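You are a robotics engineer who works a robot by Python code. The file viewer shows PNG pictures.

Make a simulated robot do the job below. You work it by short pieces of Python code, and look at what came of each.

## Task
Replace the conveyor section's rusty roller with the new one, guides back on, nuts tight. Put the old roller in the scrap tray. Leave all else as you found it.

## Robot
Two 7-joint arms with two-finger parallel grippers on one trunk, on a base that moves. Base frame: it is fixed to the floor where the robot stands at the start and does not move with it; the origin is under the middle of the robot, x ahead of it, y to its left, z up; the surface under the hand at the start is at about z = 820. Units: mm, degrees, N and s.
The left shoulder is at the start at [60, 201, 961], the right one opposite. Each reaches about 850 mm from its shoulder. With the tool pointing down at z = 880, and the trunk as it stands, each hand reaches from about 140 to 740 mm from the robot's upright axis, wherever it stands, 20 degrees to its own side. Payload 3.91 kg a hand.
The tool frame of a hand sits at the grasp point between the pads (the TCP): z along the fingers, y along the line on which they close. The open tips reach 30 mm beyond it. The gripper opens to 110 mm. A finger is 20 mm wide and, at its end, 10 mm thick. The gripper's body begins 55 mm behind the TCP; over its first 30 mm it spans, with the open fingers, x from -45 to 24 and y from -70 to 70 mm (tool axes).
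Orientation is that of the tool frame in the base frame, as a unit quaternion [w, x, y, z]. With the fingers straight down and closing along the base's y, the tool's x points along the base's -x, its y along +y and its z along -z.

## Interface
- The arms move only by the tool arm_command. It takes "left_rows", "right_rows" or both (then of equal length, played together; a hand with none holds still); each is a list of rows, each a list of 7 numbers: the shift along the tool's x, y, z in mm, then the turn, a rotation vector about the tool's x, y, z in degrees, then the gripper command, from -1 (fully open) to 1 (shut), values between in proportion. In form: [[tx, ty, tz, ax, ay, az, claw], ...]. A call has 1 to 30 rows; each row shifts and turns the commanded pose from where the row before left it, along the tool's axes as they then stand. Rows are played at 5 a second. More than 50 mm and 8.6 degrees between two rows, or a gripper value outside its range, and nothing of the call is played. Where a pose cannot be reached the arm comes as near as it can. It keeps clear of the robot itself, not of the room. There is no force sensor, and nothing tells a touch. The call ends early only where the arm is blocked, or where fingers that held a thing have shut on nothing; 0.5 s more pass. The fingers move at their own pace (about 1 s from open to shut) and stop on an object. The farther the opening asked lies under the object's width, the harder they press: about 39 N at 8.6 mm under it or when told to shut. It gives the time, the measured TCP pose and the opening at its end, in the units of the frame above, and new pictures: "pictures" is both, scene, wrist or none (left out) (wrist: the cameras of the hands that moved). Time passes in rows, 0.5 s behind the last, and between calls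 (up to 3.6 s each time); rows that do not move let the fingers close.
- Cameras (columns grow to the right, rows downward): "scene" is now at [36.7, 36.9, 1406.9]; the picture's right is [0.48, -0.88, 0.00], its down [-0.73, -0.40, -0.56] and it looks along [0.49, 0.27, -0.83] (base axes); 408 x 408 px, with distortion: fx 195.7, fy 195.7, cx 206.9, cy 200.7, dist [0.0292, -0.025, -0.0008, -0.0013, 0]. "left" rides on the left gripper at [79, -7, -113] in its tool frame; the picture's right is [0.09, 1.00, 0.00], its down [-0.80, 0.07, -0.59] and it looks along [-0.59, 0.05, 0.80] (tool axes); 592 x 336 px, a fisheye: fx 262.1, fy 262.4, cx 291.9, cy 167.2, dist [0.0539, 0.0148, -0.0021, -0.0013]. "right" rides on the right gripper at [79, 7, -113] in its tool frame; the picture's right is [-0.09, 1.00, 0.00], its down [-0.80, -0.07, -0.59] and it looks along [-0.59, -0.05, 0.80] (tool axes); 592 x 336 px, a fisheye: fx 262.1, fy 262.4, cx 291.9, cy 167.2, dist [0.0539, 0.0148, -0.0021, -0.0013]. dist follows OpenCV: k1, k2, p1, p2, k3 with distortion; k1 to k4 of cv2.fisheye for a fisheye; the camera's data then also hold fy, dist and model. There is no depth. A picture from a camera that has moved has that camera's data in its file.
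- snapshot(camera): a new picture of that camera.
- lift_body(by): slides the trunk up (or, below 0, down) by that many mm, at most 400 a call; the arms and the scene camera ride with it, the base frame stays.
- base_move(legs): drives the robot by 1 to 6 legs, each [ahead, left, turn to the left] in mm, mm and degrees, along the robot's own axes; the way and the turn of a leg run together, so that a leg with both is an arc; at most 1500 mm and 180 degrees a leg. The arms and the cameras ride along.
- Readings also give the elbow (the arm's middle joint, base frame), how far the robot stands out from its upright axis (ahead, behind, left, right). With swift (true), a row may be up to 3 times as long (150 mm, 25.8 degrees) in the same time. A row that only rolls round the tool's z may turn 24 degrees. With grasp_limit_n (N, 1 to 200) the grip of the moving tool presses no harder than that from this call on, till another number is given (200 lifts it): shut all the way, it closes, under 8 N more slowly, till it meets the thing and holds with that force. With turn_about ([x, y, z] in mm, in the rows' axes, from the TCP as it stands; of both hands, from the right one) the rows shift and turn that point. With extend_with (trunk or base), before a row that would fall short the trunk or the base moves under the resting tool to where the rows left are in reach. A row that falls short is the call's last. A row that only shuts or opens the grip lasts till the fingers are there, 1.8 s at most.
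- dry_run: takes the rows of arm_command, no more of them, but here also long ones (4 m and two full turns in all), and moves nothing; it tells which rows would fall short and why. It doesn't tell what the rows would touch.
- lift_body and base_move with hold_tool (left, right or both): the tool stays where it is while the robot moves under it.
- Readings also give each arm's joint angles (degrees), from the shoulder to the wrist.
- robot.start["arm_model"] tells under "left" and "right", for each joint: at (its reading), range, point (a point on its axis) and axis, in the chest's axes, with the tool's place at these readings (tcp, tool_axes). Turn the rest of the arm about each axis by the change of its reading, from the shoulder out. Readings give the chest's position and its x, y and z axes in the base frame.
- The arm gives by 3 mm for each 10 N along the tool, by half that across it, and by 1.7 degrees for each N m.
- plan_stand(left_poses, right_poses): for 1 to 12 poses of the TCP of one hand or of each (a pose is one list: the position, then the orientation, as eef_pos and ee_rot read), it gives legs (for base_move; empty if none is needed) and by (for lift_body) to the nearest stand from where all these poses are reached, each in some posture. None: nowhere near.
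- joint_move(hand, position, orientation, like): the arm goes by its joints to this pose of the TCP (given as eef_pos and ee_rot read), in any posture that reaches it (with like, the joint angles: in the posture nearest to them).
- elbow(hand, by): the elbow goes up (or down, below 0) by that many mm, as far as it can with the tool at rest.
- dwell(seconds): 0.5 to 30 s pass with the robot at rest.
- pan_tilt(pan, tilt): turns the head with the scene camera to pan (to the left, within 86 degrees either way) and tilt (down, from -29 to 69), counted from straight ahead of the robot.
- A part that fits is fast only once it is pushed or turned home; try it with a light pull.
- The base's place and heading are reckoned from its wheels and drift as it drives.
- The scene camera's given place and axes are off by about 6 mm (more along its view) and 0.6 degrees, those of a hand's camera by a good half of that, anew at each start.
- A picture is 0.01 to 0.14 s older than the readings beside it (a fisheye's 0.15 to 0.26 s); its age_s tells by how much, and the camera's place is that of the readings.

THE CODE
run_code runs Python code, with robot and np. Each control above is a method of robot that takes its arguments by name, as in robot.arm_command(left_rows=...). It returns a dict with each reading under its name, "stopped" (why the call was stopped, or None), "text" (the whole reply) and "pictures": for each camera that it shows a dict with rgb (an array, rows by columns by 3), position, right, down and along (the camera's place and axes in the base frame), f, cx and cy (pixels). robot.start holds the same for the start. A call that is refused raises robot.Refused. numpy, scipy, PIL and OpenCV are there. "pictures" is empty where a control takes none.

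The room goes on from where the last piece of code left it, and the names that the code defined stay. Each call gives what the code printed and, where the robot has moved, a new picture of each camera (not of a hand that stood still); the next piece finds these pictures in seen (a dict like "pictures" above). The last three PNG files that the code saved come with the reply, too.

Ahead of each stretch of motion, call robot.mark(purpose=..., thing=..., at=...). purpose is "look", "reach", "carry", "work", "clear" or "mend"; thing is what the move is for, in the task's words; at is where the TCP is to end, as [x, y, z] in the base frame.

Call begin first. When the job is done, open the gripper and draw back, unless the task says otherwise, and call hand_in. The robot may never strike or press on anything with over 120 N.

Request:
begin()

```text
The code runs in /workdir/runs/start0.
t: 0.0
left_eef_pos: [294.5, 334.2, 1113.7]
left_ee_rot: [-0.001, 0.001, 1.0, -0.001]
left_width: 110.0
left_joint angles: [7.2, -12.7, 5.1, 93.0, -19.1, 98.4, -5.2]
left_elbow: [-15.1, 307.1, 1273.3]
right_eef_pos: [377.4, -7.6, 1019.7]
right_ee_rot: [0.0, 0.0, 1.0, 0.001]
right_width: 110.2
right_joint angles: [-47.7, 23.4, -9.3, 91.4, -12.1, 78.6, 42.4]
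right_elbow: [147.6, -216.2, 1287.9]
trunk travel left (down, up): [-405.0, 185.0]
robot x, y, heading: [1.6, -0.4, -0.1]
stands out: [430.0, 287.0, 405.0, 298.0]
chest position: [0.3, 0.3, 961.7]
chest axes: [[1.0, 0.0, -0.001], [0.0, 1.0, -0.0007], [0.001, 0.0007, 1.0]]
head pan, tilt: [28.8, 55.9]
at 0 s; pictures: scene, right, left
```

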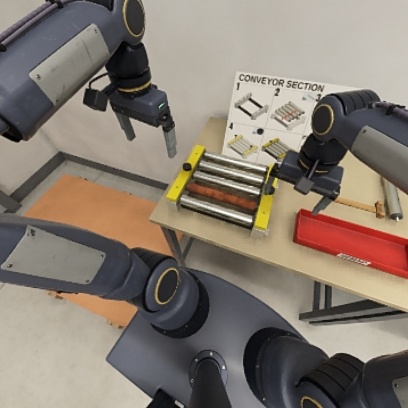

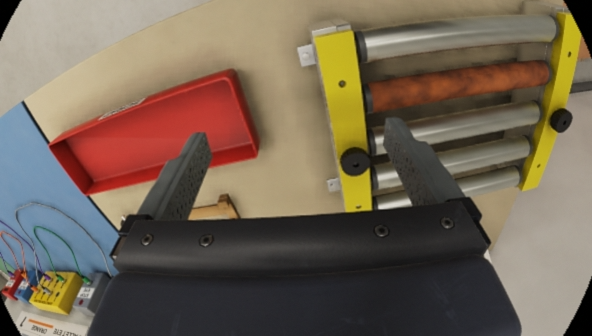

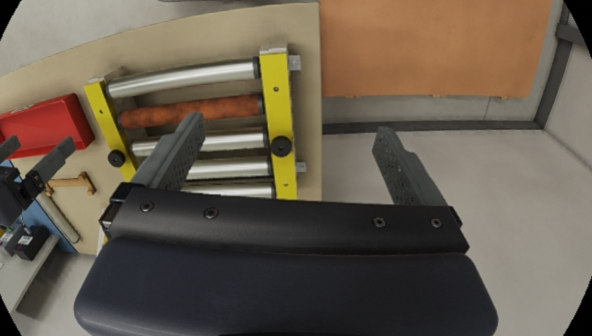

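```python
import cv2, os
from PIL import Image
print(robot.start.keys())
for k,v in robot.start['pictures'].items():
    print(k, {a:(b if a!='rgb' else b.shape) for a,b in v.items()})
print(robot.start['arm_model'])
def save(p,name,box=None,s=3):
    im=p['rgb'] if isinstance(p,dict) else p
    if box: im=im[box[1]:box[3],box[0]:box[2]]
    im=cv2.resize(im,None,fx=s,fy=s,interpolation=cv2.INTER_CUBIC)
    Image.fromarray(im).save(name)
P0=robot.start['pictures']
save(P0['scene'],'a.png',(140,50,408,300),5)
save(P0['right'],'b.png',None,2.5)
save(P0['left'],'c.png',None,2.5)
```

```text
dict_keys(['stopped', 'text', 't', 'left_eef_pos', 'left_ee_rot', 'left_width', 'left_joint angles', 'left_elbow', 'right_eef_pos', 'right_ee_rot', 'right_width', 'right_joint angles', 'right_elbow', 'trunk travel left (down, up)', 'robot x, y, heading', 'stands out', 'chest position', 'chest axes', 'head pan, tilt', 'pictures', 'arm_model'])
scene {'position': array([  36.7,   36.9, 1406.9]), 'right': array([ 4.815e-01, -8.764e-01,  1.000e-04]), 'down': array([-0.726 , -0.3989, -0.5602]), 'along': array([ 0.491 ,  0.2696, -0.8284]), 'f': 195.7, 'cx': 206.9, 'cy': 200.7, 'fy': 195.7, 'dist': array([ 0.0292, -0.025 , -0.0008, -0.0013,  0.    ]), 'model': 'radial', 'age_s': 0.039, 'rgb': (408, 408, 3)}
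right {'position': array([2.9790e+02, 3.0000e-01, 1.1317e+03]), 'right': array([ 0.0889,  0.996 , -0.0013]), 'down': array([ 0.8024, -0.0708,  0.5925]), 'along': array([ 0.5901, -0.0538, -0.8055]), 'f': 262.1, 'cx': 291.9, 'cy': 167.2, 'fy': 262.4, 'dist': array([ 0.0539,  0.0148, -0.0021, -0.0013]), 'model': 'fisheye', 'age_s': 0.24, 'rgb': (336, 592, 3)}
left {'position': array([ 215.8,  329. , 1226.6]), 'right': array([-0.0874,  0.9961, -0.001 ]), 'down': array([0.8013, 0.0709, 0.594 ]), 'along': array([ 0.5917,  0.0511, -0.8045]), 'f': 262.1, 'cx': 291.9, 'cy': 167.2, 'fy': 262.4, 'dist': array([ 0.0539,  0.0148, -0.0021, -0.0013]), 'model': 'fisheye', 'age_s': 0.179, 'rgb': (336, 592, 3)}
{'left': {'at': [7.16, -12.71, 5.09, 92.96, -19.14, 98.42, -5.23], 'range': [[-129.0, 129.0], [-84.0, 118.0], [-147.0, 147.0], [2.0, 152.0], [-164.0, 164.0], [-115.0, 115.0], [-172.0, 172.0]], 'point': [[59.2, 145.7, -150.8], [59.0, 200.7, 0.4], [36.8, 232.0, 94.3], [-15.0, 304.9, 313.3], [83.3, 313.9, 328.1], [292.3, 333.0, 359.4], [292.3, 333.0, 289.4]], 'axis': [[-0.0009, 0.3422, 0.9396], [-0.1243, 0.9323, -0.3397], [0.2192, -0.3081, -0.9258], [-0.038, 0.9454, -0.3236], [-0.985, -0.09, -0.1475], [-0.0911, 0.9958, 0.0006], [-0.001, -0.0007, 1.0]], 'slides': [False, False, False, False, False, False, False], 'tcp': [292.5, 333.1, 154.4], 'tool_axes': [[-1.0, 0.0001, -0.001], [0.0001, 1.0, 0.0007], [0.001, 0.0007, -1.0]]}, 'right': {'at': [-47.67, 23.38, -9.33, 91.36, -12.07, 78.55, 42.43], 'range': [[-129.0, 129.0], [-84.0, 118.0], [-147.0, 147.0], [2.0, 152.0], [-164.0, 164.0], [-115.0, 115.0], [-172.0, 172.0]], 'point': [[59.2, -146.8, -151.0], [59.0, -202.1, 0.1], [86.0, -206.1, 97.8], [149.1, -215.5, 325.7], [221.3, -149.5, 306.0], [374.8, -9.1, 264.1], [374.8, -9.0, 194.1]],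 'axis': [[0.0009, 0.3436, -0.9391], [-0.7395, 0.6324, 0.2306], [0.2663, -0.0398, 0.9631], [-0.6295, 0.7494, 0.205], [0.7234, 0.6616, -0.1973], [-0.6749, 0.7379, 0.0], [0.0009, 0.0009, -1.0]], 'slides': [False, False, False, False, False, False, False], 'tcp': [374.9, -8.9, 59.1], 'tool_axes': [[-1.0, -0.0002, -0.0009], [-0.0002, 1.0, 0.0009], [0.0009, 0.0009, -1.0]]}}
at 0 s; pictures: a.png, b.png, c.png
```

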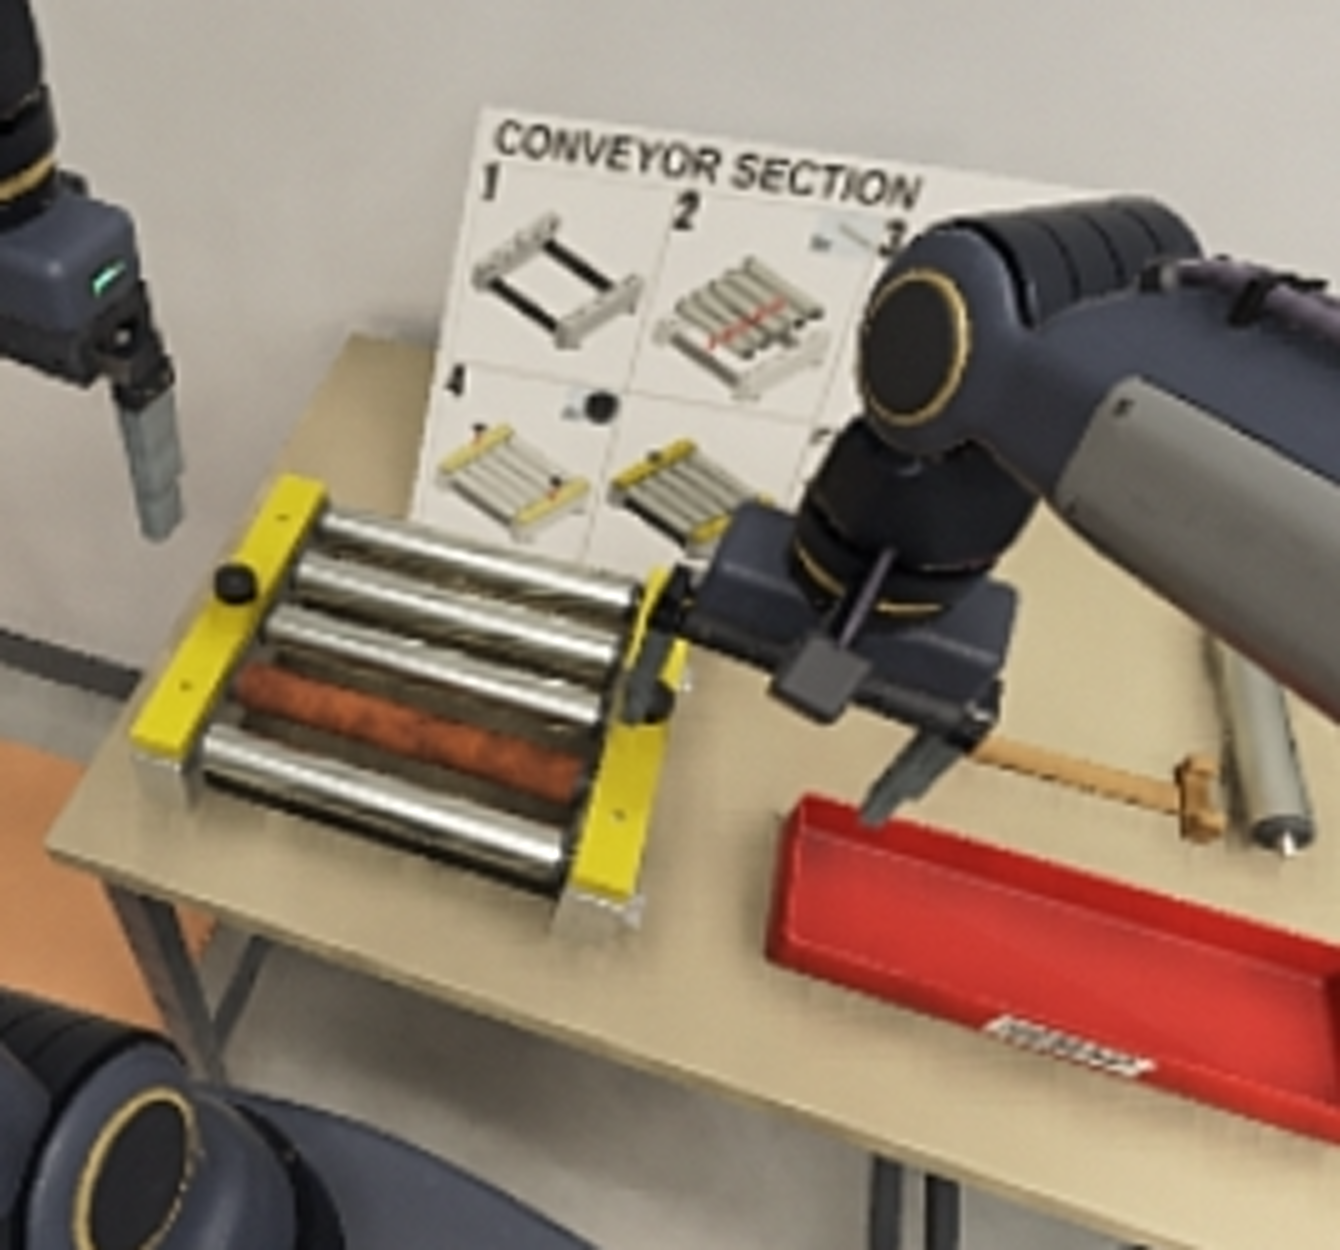

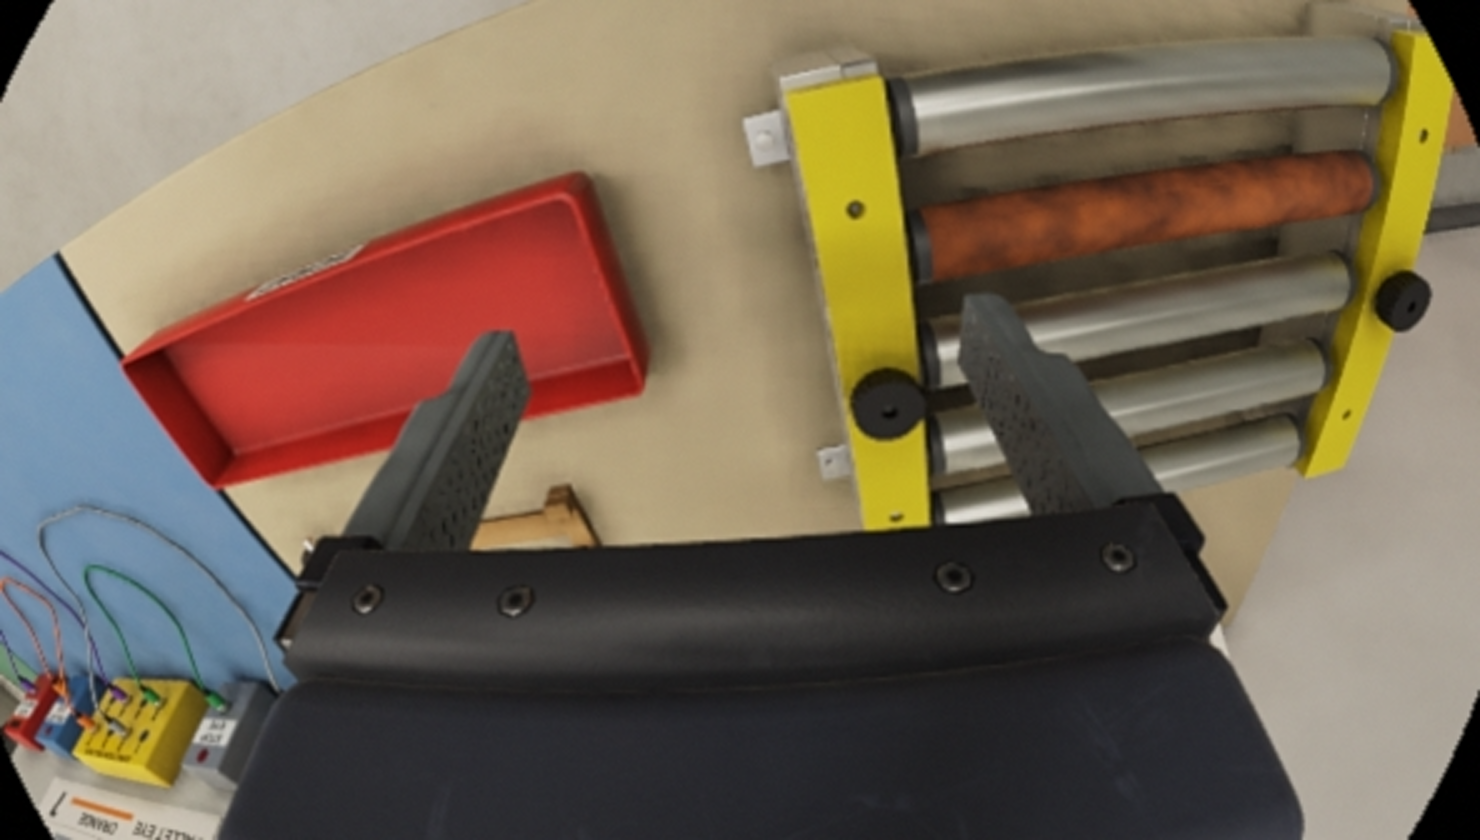

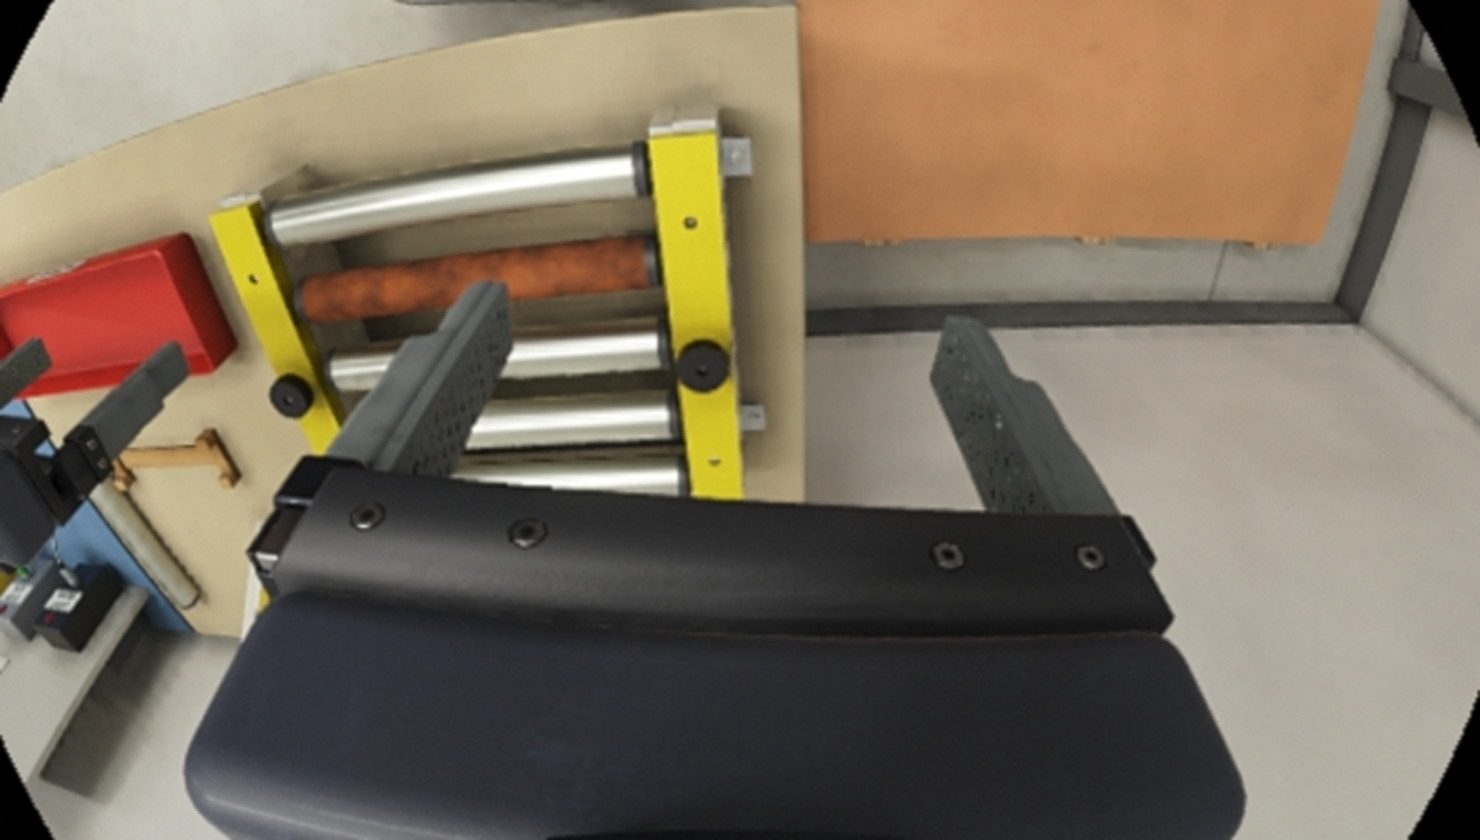

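```python
from scipy.spatial.transform import Rotation as Rot
from scipy.optimize import least_squares
np.set_printoptions(precision=2,suppress=True,linewidth=160)
def Kof(p): return np.array([[p['f'],0,p['cx']],[0,p.get('fy',p['f']),p['cy']],[0,0,1.]])
def Rof(p): return np.array([p['right'],p['down'],p['along']]).T
def ray(p,u,v):
    pt=np.array([[[u,v]]],float)
    if p['model']=='fisheye': n=cv2.fisheye.undistortPoints(pt,Kof(p),np.array(p['dist'],float))[0,0]
    else: n=cv2.undistortPoints(pt,Kof(p),np.array(p['dist'],float))[0,0]
    d=Rof(p)@np.array([n[0],n[1],1]); return np.array(p['position'],float),d/np.linalg.norm(d)
def proj(p,X):
    X=np.atleast_2d(np.array(X,float)); c=(X-p['position'])@Rof(p)
    if p['model']=='fisheye':
        r=np.hypot(c[:,0],c[:,1]); th=np.arctan2(r,c[:,2]); k=p['dist']
        td=th*(1+k[0]*th**2+k[1]*th**4+k[2]*th**6+k[3]*th**8)
        return np.c_[p['f']*td*c[:,0]/np.maximum(r,1e-9)+p['cx'],p['fy']*td*c[:,1]/np.maximum(r,1e-9)+p['cy']]
    return cv2.projectPoints(c,np.zeros(3),np.zeros(3),Kof(p),np.array(p['dist'],float))[0][:,0]
def onz(p,u,v,z):
    o,d=ray(p,u,v); return o+d*(z-o[2])/d[2]
def tri(*obs):
    A=np.zeros((3,3));b=np.zeros(3);rs=[]
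    for p,u,v in obs:
        o,d=ray(p,u,v);M=np.eye(3)-np.outer(d,d);A+=M;b+=M@o;rs.append((o,M))
    X=np.linalg.solve(A,b); return X,[round(float(np.linalg.norm(M@(X-o))),1) for o,M in rs]
def up(u,v,s,box=(0,0)): return ((u+.5)/s-.5+box[0],(v+.5)/s-.5+box[1])
S,Rr,L=P0['scene'],P0['right'],P0['left']
print('nutR',tri((Rr,*up(889,411,2.5)),(L,*up(289,399,2.5))))
print('nutL',tri((Rr,*up(1411,305,2.5)),(L,*up(702,371,2.5)),(S,*up(233,580,5,(140,50)))))
print('pinR near',tri((Rr,*up(855,209,2.5)),(L,*up(253,279,2.5)),(S,*up(619,815,5,(140,50)))))
print('pinL near',tri((Rr,*up(1423,135,2.5)),(L,*up(690,222,2.5)),(S,*up(186,686,5,(140,50)))))
print('pinL far',tri((Rr,*up(1346,414,2.5)),(L,*up(714,461,2.5)),(S,*up(283,517,5,(140,50)))))
robot.mark(purpose='look',thing='new roller and scrap tray',at=[377,-8,1020])
r=robot.pan_tilt(pan=-15,tilt=45)
S1=r['pictures']['scene']; save(S1,'a.png',None,3.5)
```

```text
nutR (array([459.87,  52.29, 910.55]), [1.5, 1.5])
nutL (array([416.  , 328.88, 916.57]), [0.5, 3.4, 3.9])
pinR near (array([379.82,  36.83, 894.98]), [3.2, 3.1, 5.7])
pinL near (array([334.88, 316.29, 899.48]), [0.3, 3.1, 3.3])
pinL far (array([498.57, 340.72, 898.77]), [1.7, 5.2, 6.9])
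at 2 s; pictures: scene, a.png
```

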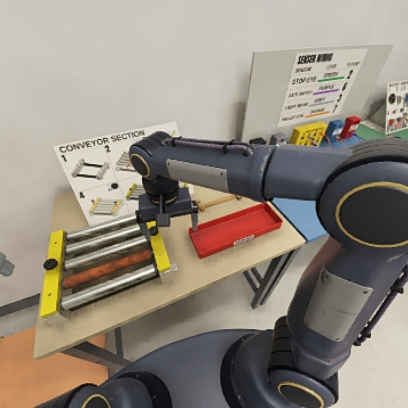

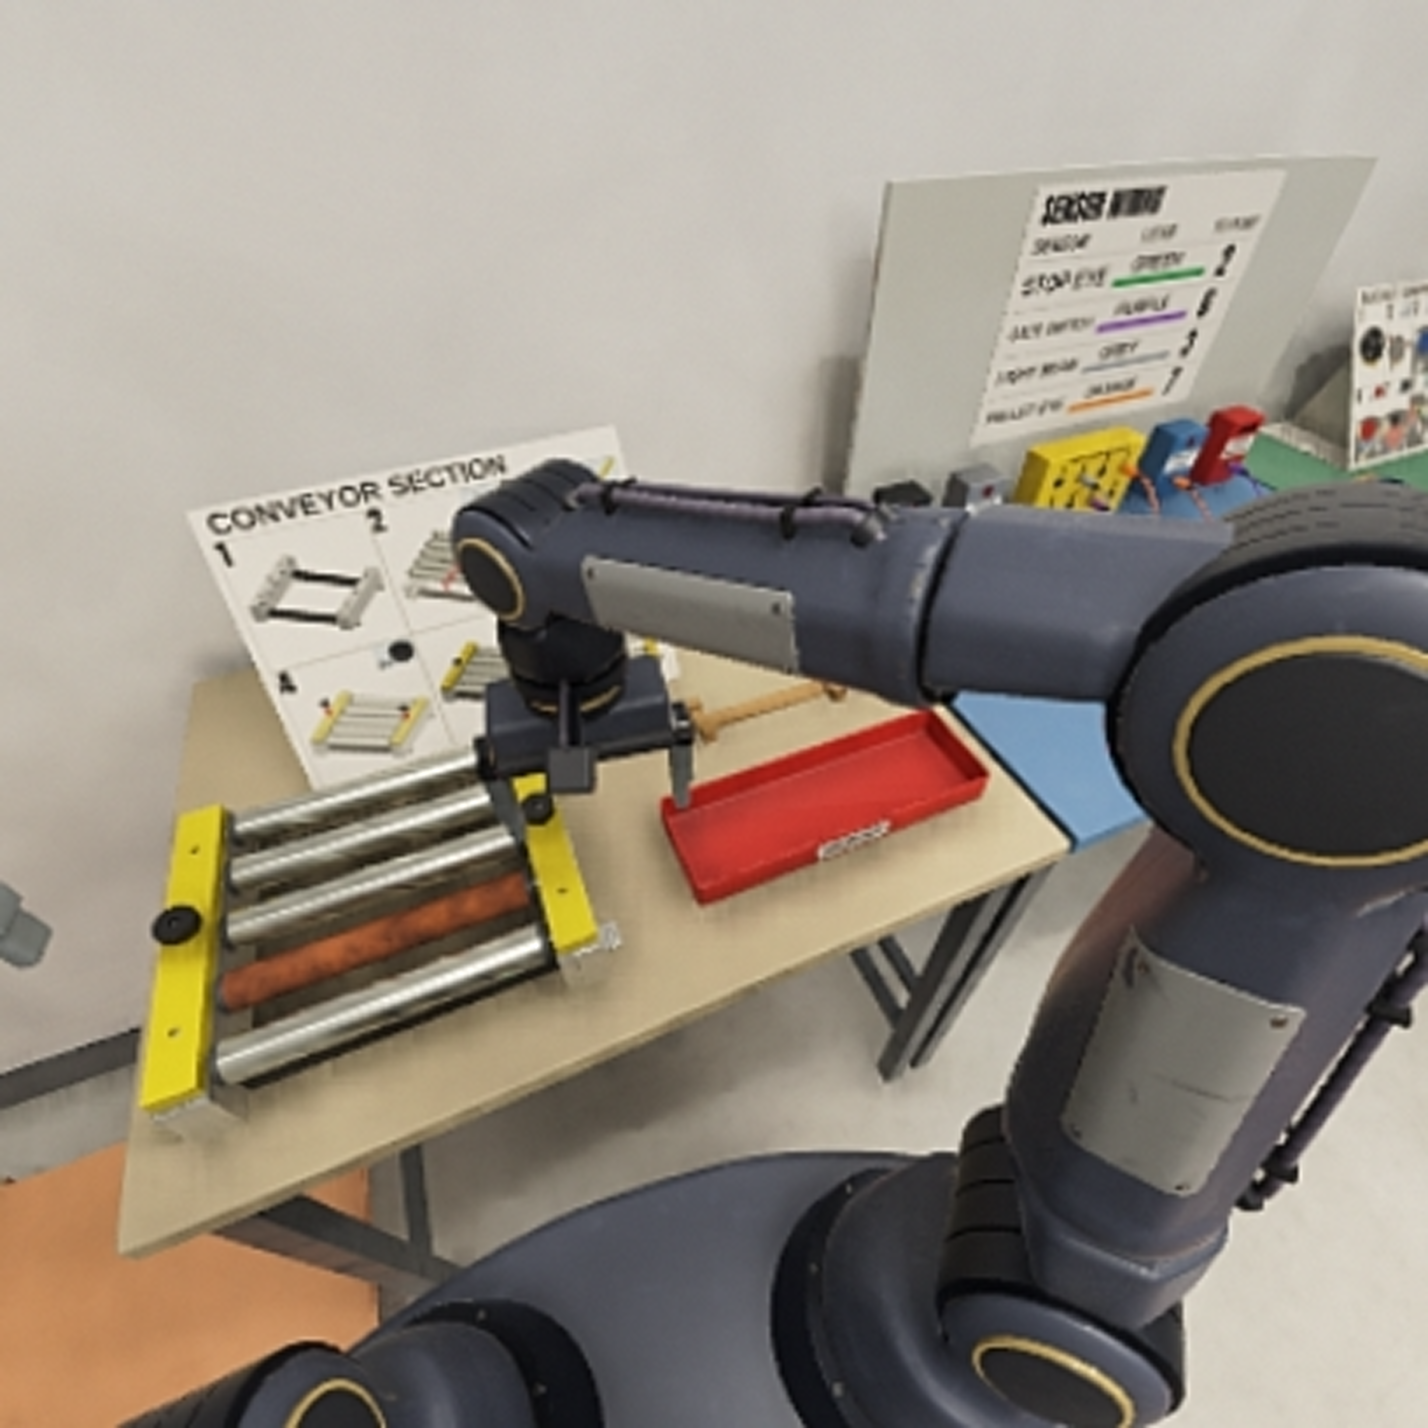

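```python
def snap(cam,n=1):
    ims=[]
    for i in range(n):
        p=robot.snapshot(camera=cam)['pictures'][cam]; ims.append(p['rgb'].astype(float))
    p=dict(p); p['rgb']=np.clip(np.mean(ims,0)+.5,0,255).astype(np.uint8); return p
def ortho(p,z,xr,yr,s=2,grid=50,name=None):
    # picture: up=+x, left=+y
    xs=np.arange(xr[1],xr[0],-1/s); ys=np.arange(yr[1],yr[0],-1/s)
    Y,X=np.meshgrid(ys,xs); P=np.c_[X.ravel(),Y.ravel(),np.full(X.size,z)]
    uv=proj(p,P).astype(np.float32)
    im=cv2.remap(p['rgb'],uv[:,0].reshape(X.shape),uv[:,1].reshape(X.shape),cv2.INTER_CUBIC)
    if grid:
        o=im.copy()
        for x in range(int(np.ceil(xr[0]/grid))*grid,int(xr[1])+1,grid):
            r=int(round((xr[1]-x)*s)); cv2.line(o,(0,r),(im.shape[1],r),(0,255,255),1)
        for y in range(int(np.ceil(yr[0]/grid))*grid,int(yr[1])+1,grid):
            c=int(round((yr[1]-y)*s)); cv2.line(o,(c,0),(c,im.shape[0]),(0,255,255),1)
        im=cv2.addWeighted(im,.7,o,.3,0)
        for x in range(int(np.ceil(xr[0]/grid))*grid,int(xr[1])+1,grid):
            cv2.putText(im,str(x),(2,int((xr[1]-x)*s)-2),0,.45,(0,0,255),1)
        for y in range(int(np.ceil(yr[0]/grid))*grid,int(yr[1])+1,grid):
            cv2.putText(im,str(y),(int((yr[1]-y)*s)+2,12),0,.45,(0,0,255),1)
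    if name: Image.fromarray(im).save(name)
    return im
ortho(S,820,(200,850),(-550,450),1.4,50,'a.png')
ortho(L,820,(200,850),(-550,450),1.4,50,'b.png')
a=ortho(Rr,897,(270,620),(-20,400),2,50); b=ortho(L,897,(270,620),(-20,400),2,50)
Image.fromarray(np.hstack([a,b])).save('c.png')
```

```text
at 2 s; pictures: a.png, b.png, c.png
```

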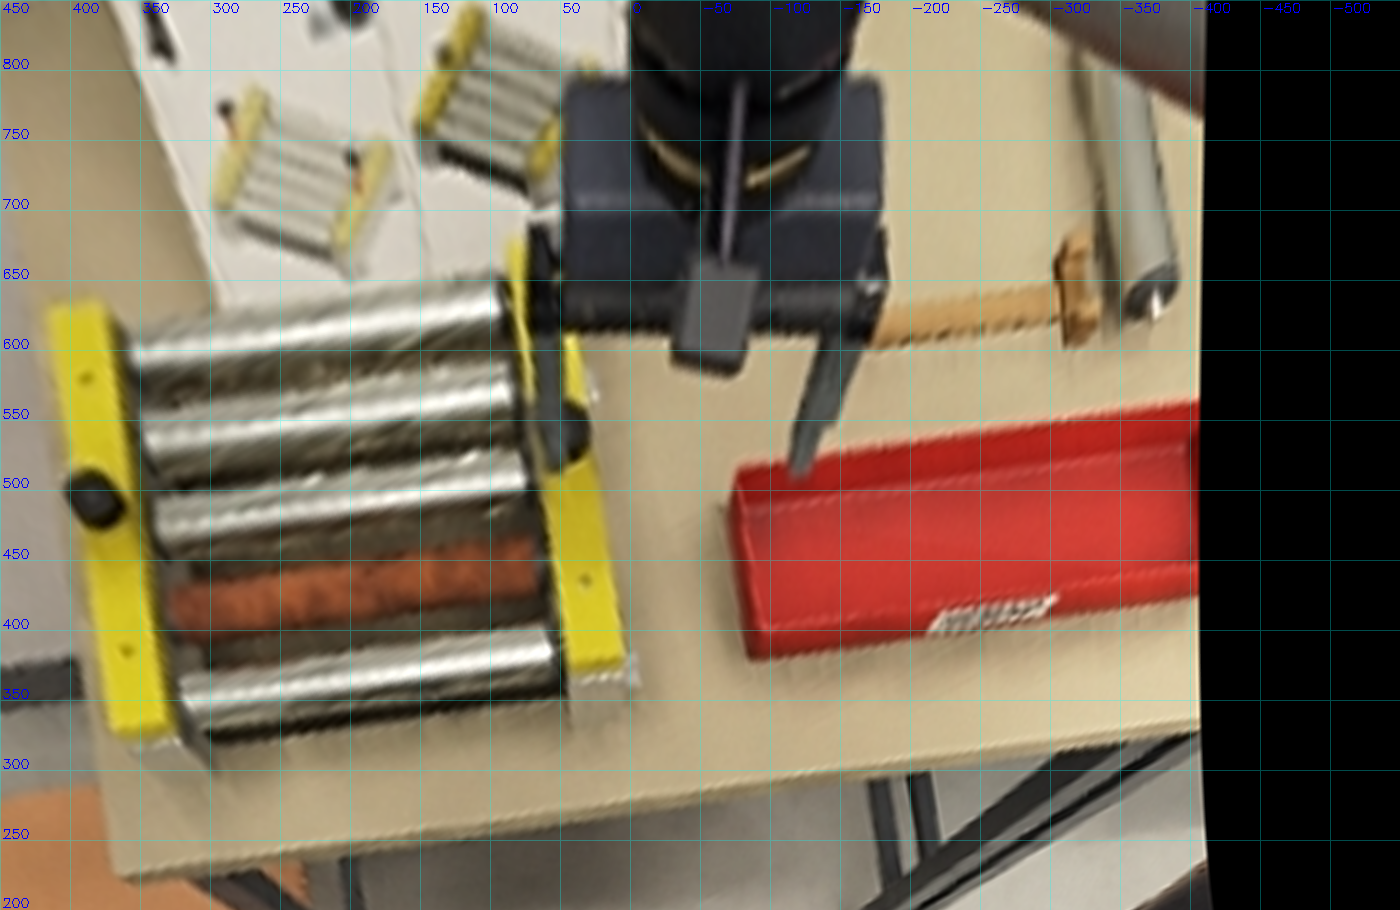

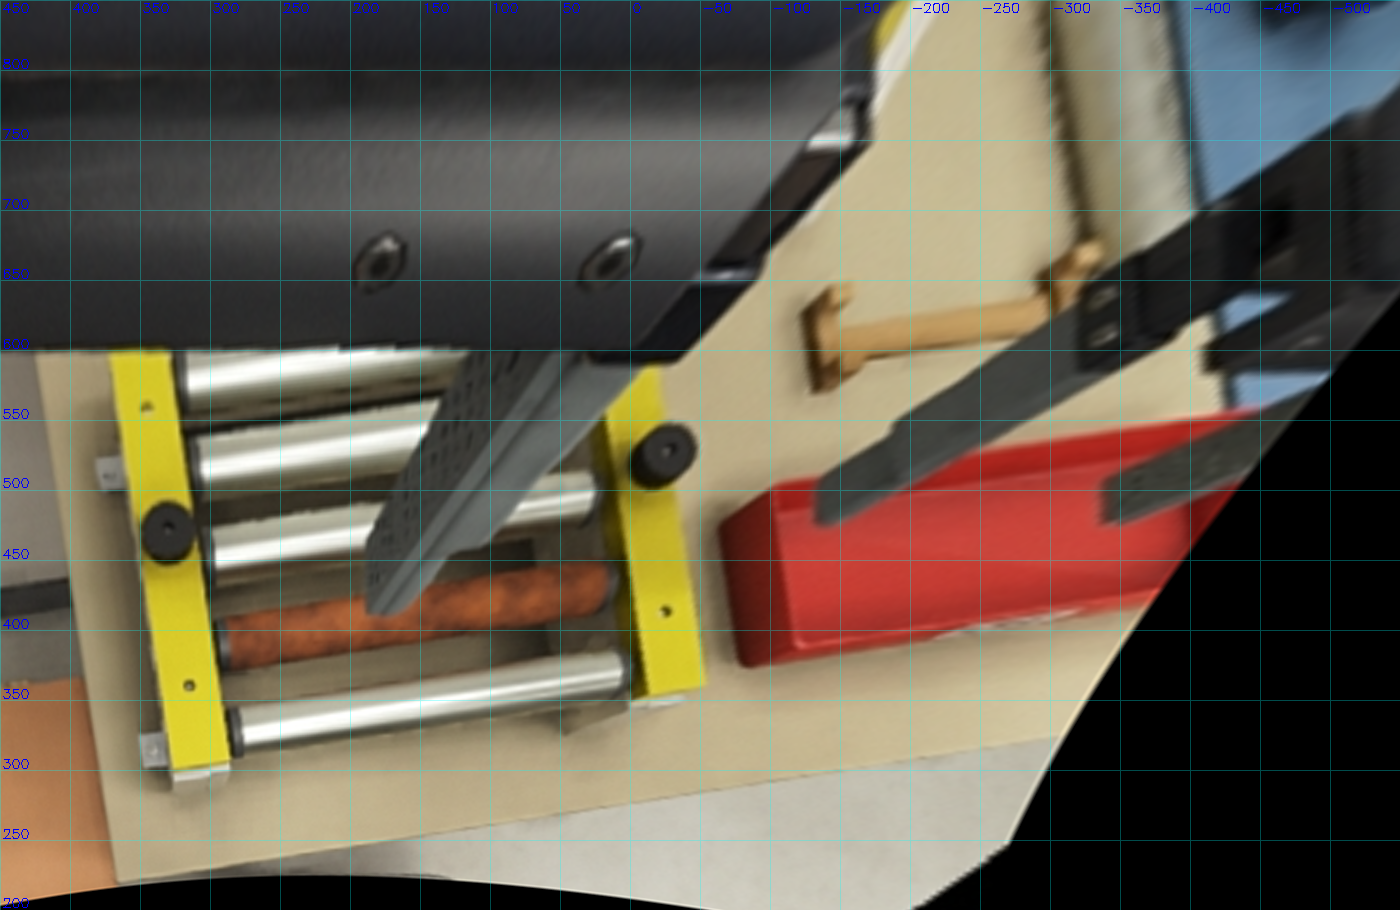

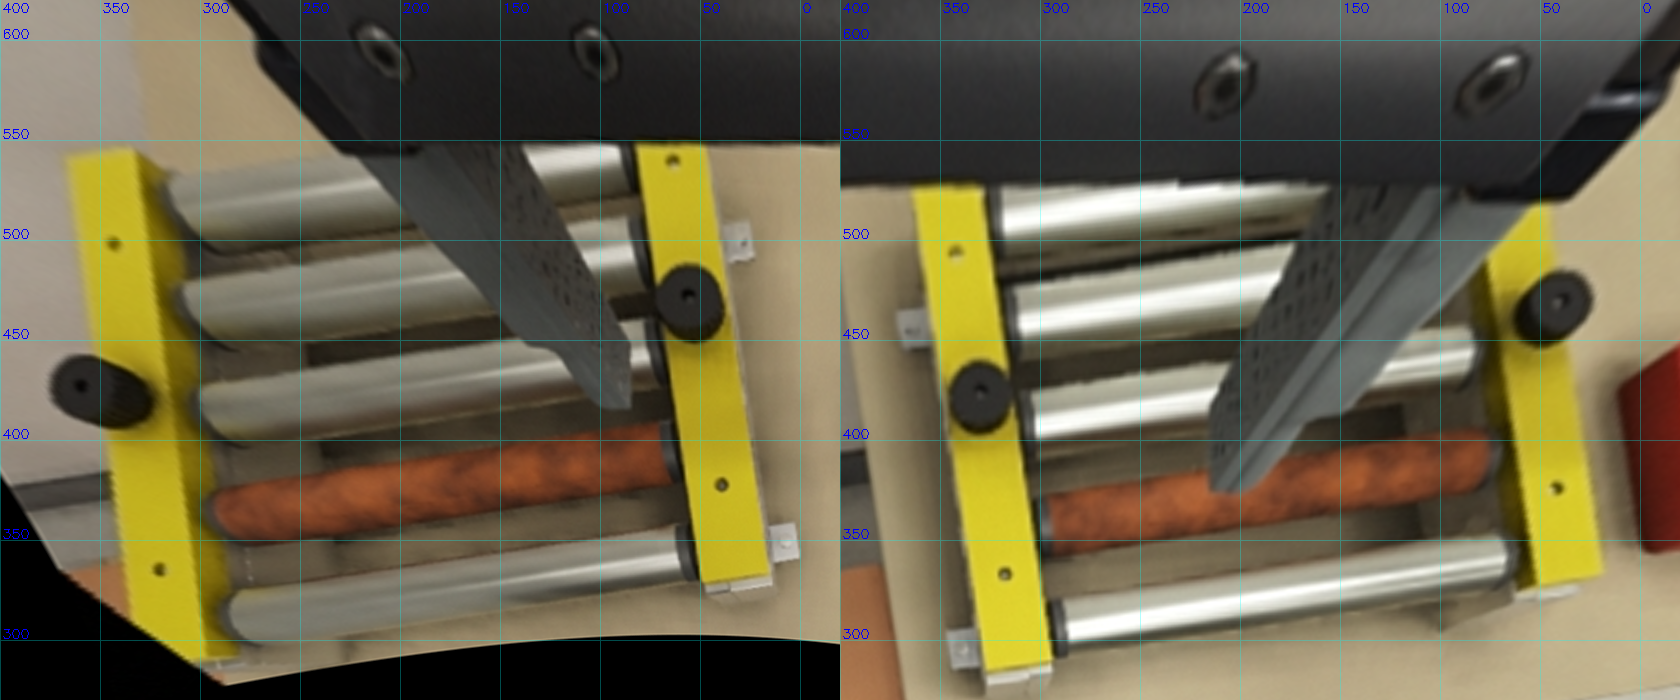

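```python
R0=snap('right',6); L0=snap('left',6)
print(R0['position'],L0['position'])
save(R0,'a.png',(290,10,420,220),7)
save(L0,'b.png',(240,30,320,210),8)
save(R0,'c.png',(500,0,592,200),7)
r=robot.snapshot(camera='scene'); print(r['text'])
```

```text
[ 298.1    0.3 1131.5] [ 216.1  329.4 1226.9]
taken
at 2 s; pictures: a.png, b.png, c.png
```

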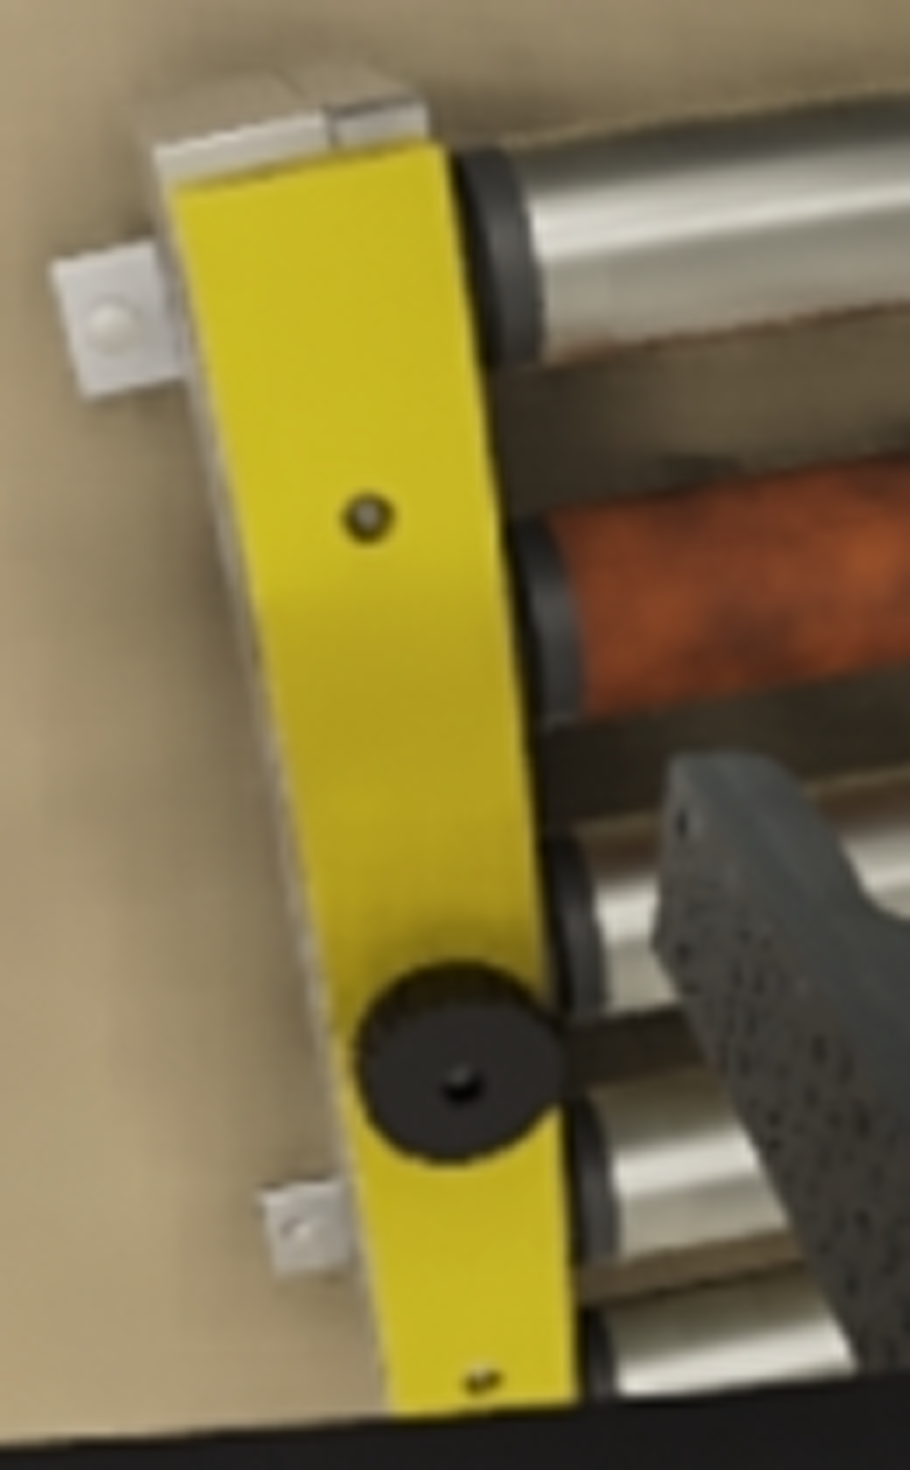

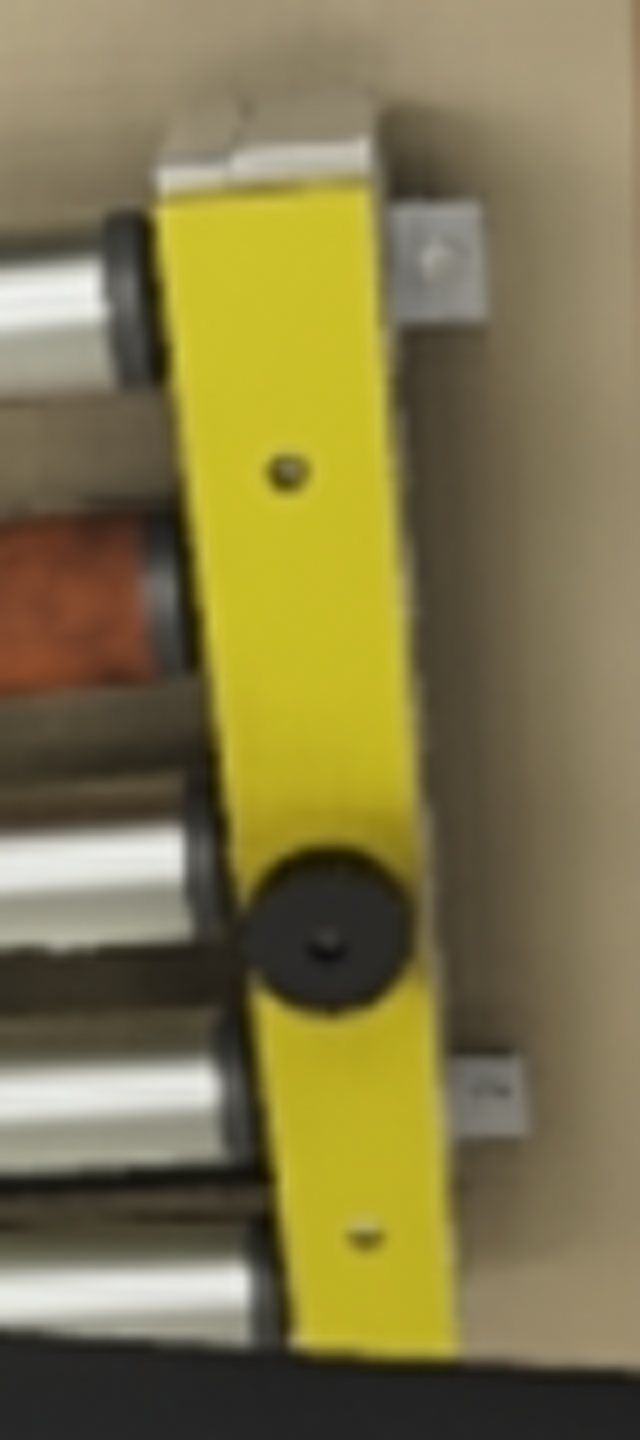

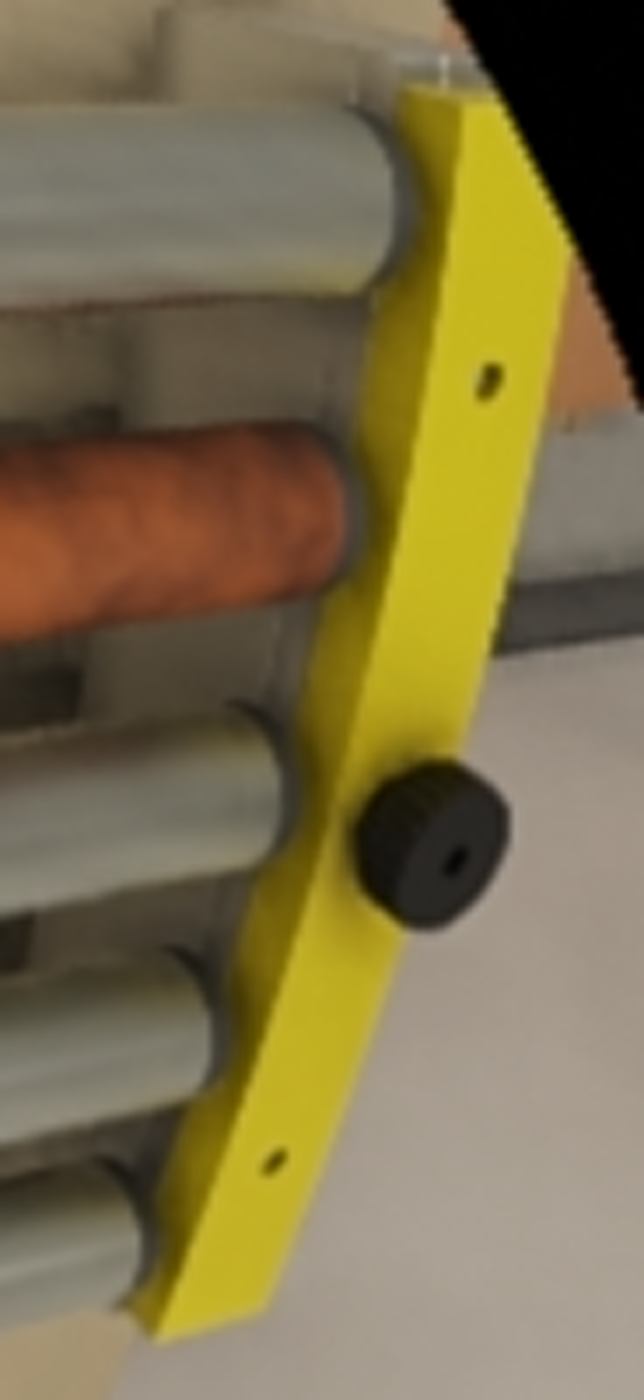

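```python
RD=np.diag([-1.,1,-1])
def Rz(a): return Rot.from_euler('z',a,degrees=True).as_matrix()
def Ry(a): return Rot.from_euler('y',a,degrees=True).as_matrix()
def down(yaw): return Rz(yaw)@RD
def q2R(q): return Rot.from_quat([q[1],q[2],q[3],q[0]]).as_matrix()
def R2q(R): q=Rot.from_matrix(R).as_quat(); return [q[3],q[0],q[1],q[2]]
def yawof(R): return np.degrees(np.arctan2(-R[0,1],R[1,1]))
def claw(w): return float(np.clip(1-2*w/110,-1,1))
last=dict(robot.start)
def meas(h,r=None):
    r=r or last; return np.array(r[h+'_eef_pos'],float),q2R(r[h+'_ee_rot'])
cmd={h:[*meas(h),110.] for h in('left','right')}
def rows_from(h,poses):
    p,R,_=cmd[h]; out=[]
    for p2,R2,w in poses:
        out.append([*map(float,R.T@(np.array(p2)-p)),*map(float,Rot.from_matrix(R.T@R2).as_rotvec(degrees=True)),claw(w)]); p,R=np.array(p2,float),R2
    return [[0.0 if abs(x)<1e-6 else x for x in r] for r in out]
def show(r,hands=('left','right')):
    print('t',r['t'],'stopped:',r['stopped'],'chest',r['chest position'],'base',r['robot x, y, heading'])
    for h in hands:
        p,R=meas(h,r); print(h,p,'yaw %.1f'%yawof(R),'z',np.round(R[:,2],3).tolist(),'w',r[h+'_width'],'err',p-cmd[h][0],Rot.from_matrix(R@cmd[h][1].T).as_rotvec(degrees=True),'J',r[h+'_joint angles'])
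def play(left=None,right=None,**kw):
    global last
    P={h:list(v) for h,v in(('left',left),('right',right)) if v}
    n=max(len(v) for v in P.values())
    for h in P: P[h]+= [P[h][-1]]*(n-len(P[h]))
    for i in range(0,n,30):
        r=robot.arm_command(**{h+'_rows':rows_from(h,v[i:i+30]) for h,v in P.items()},**kw)
        for h,v in P.items(): q=v[i:i+30][-1]; cmd[h]=[np.array(q[0],float),q[1],q[2]]
        last=r
        if r['stopped']: print(r['text']); break
    show(r,tuple(P)); return r
def ease(n,a=.25):
    t=np.arange(1,n+1)/n; v=1/(1-a)
    return np.where(t<a,v*t*t/(2*a),np.where(t>1-a,1-v*(1-t)**2/(2*a),v*(t-a/2)))
def seg(a,b,n=None,vp=35,vr=8.2,acc=.2):
    p0,R0_,w0=a; p1,R1,w1=b; p0=np.array(p0,float); p1=np.array(p1,float)
    rv=Rot.from_matrix(R0_.T@R1).as_rotvec()
    if n is None: n=max(1,int(np.ceil(max(np.linalg.norm(p1-p0)/vp,np.degrees(np.linalg.norm(rv))/vr)/(1-acc))))
    return [(p0+(p1-p0)*s,R0_@Rot.from_rotvec(rv*s).as_matrix(),w0+(w1-w0)*s) for s in ease(n,acc)]
def dry(left=None,right=None):
    r=robot.dry_run(**{h+'_rows':rows_from(h,v) for h,v in(('left',left),('right',right)) if v}); print(r['text'])
views={}
def view(name,h,n=4):
    p=snap(h,n); p['cam']=h; views[name]=p; return p
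R0['cam']='right';L0['cam']='left';views['R0']=R0;views['L0']=L0
pl=seg(cmd['left'],([415,329,980],down(-130),64),n=20)
pr=seg(cmd['right'],([459,52,980],down(-100),64),n=20)
dry(pl,pr)
robot.mark(purpose='reach',thing='both guide nuts',at=[459,52,980])
r=play(pl,pr)
R1=view('R1','right');L1=view('L1','left')
save(R1,'a.png',None,2.5);save(L1,'b.png',None,2.5)
```

```text
every row is in reach
t 6.7 stopped: None chest [0.7, 2.2, 960.6] base [1.6, -0.4, -0.1]
left [414.4 329.7 981.2] yaw -129.9 z [0.0, 0.004, -1.0] w 64.0 err [-0.6  0.7  1.2] [ 0.26 -0.01  0.05] J [5.6, 9.0, -1.1, 95.3, -20.8, 74.1, -131.2]
right [457.   51.5 979.5] yaw -100.1 z [0.001, -0.007, -1.0] w 64.0 err [-2.  -0.5 -0.5] [-0.41 -0.05 -0.07] J [-55.3, 44.1, -29.1, 73.8, 2.4, 77.0, 130.8]
at 7 s; pictures: scene, right, left, a.png, b.png
```

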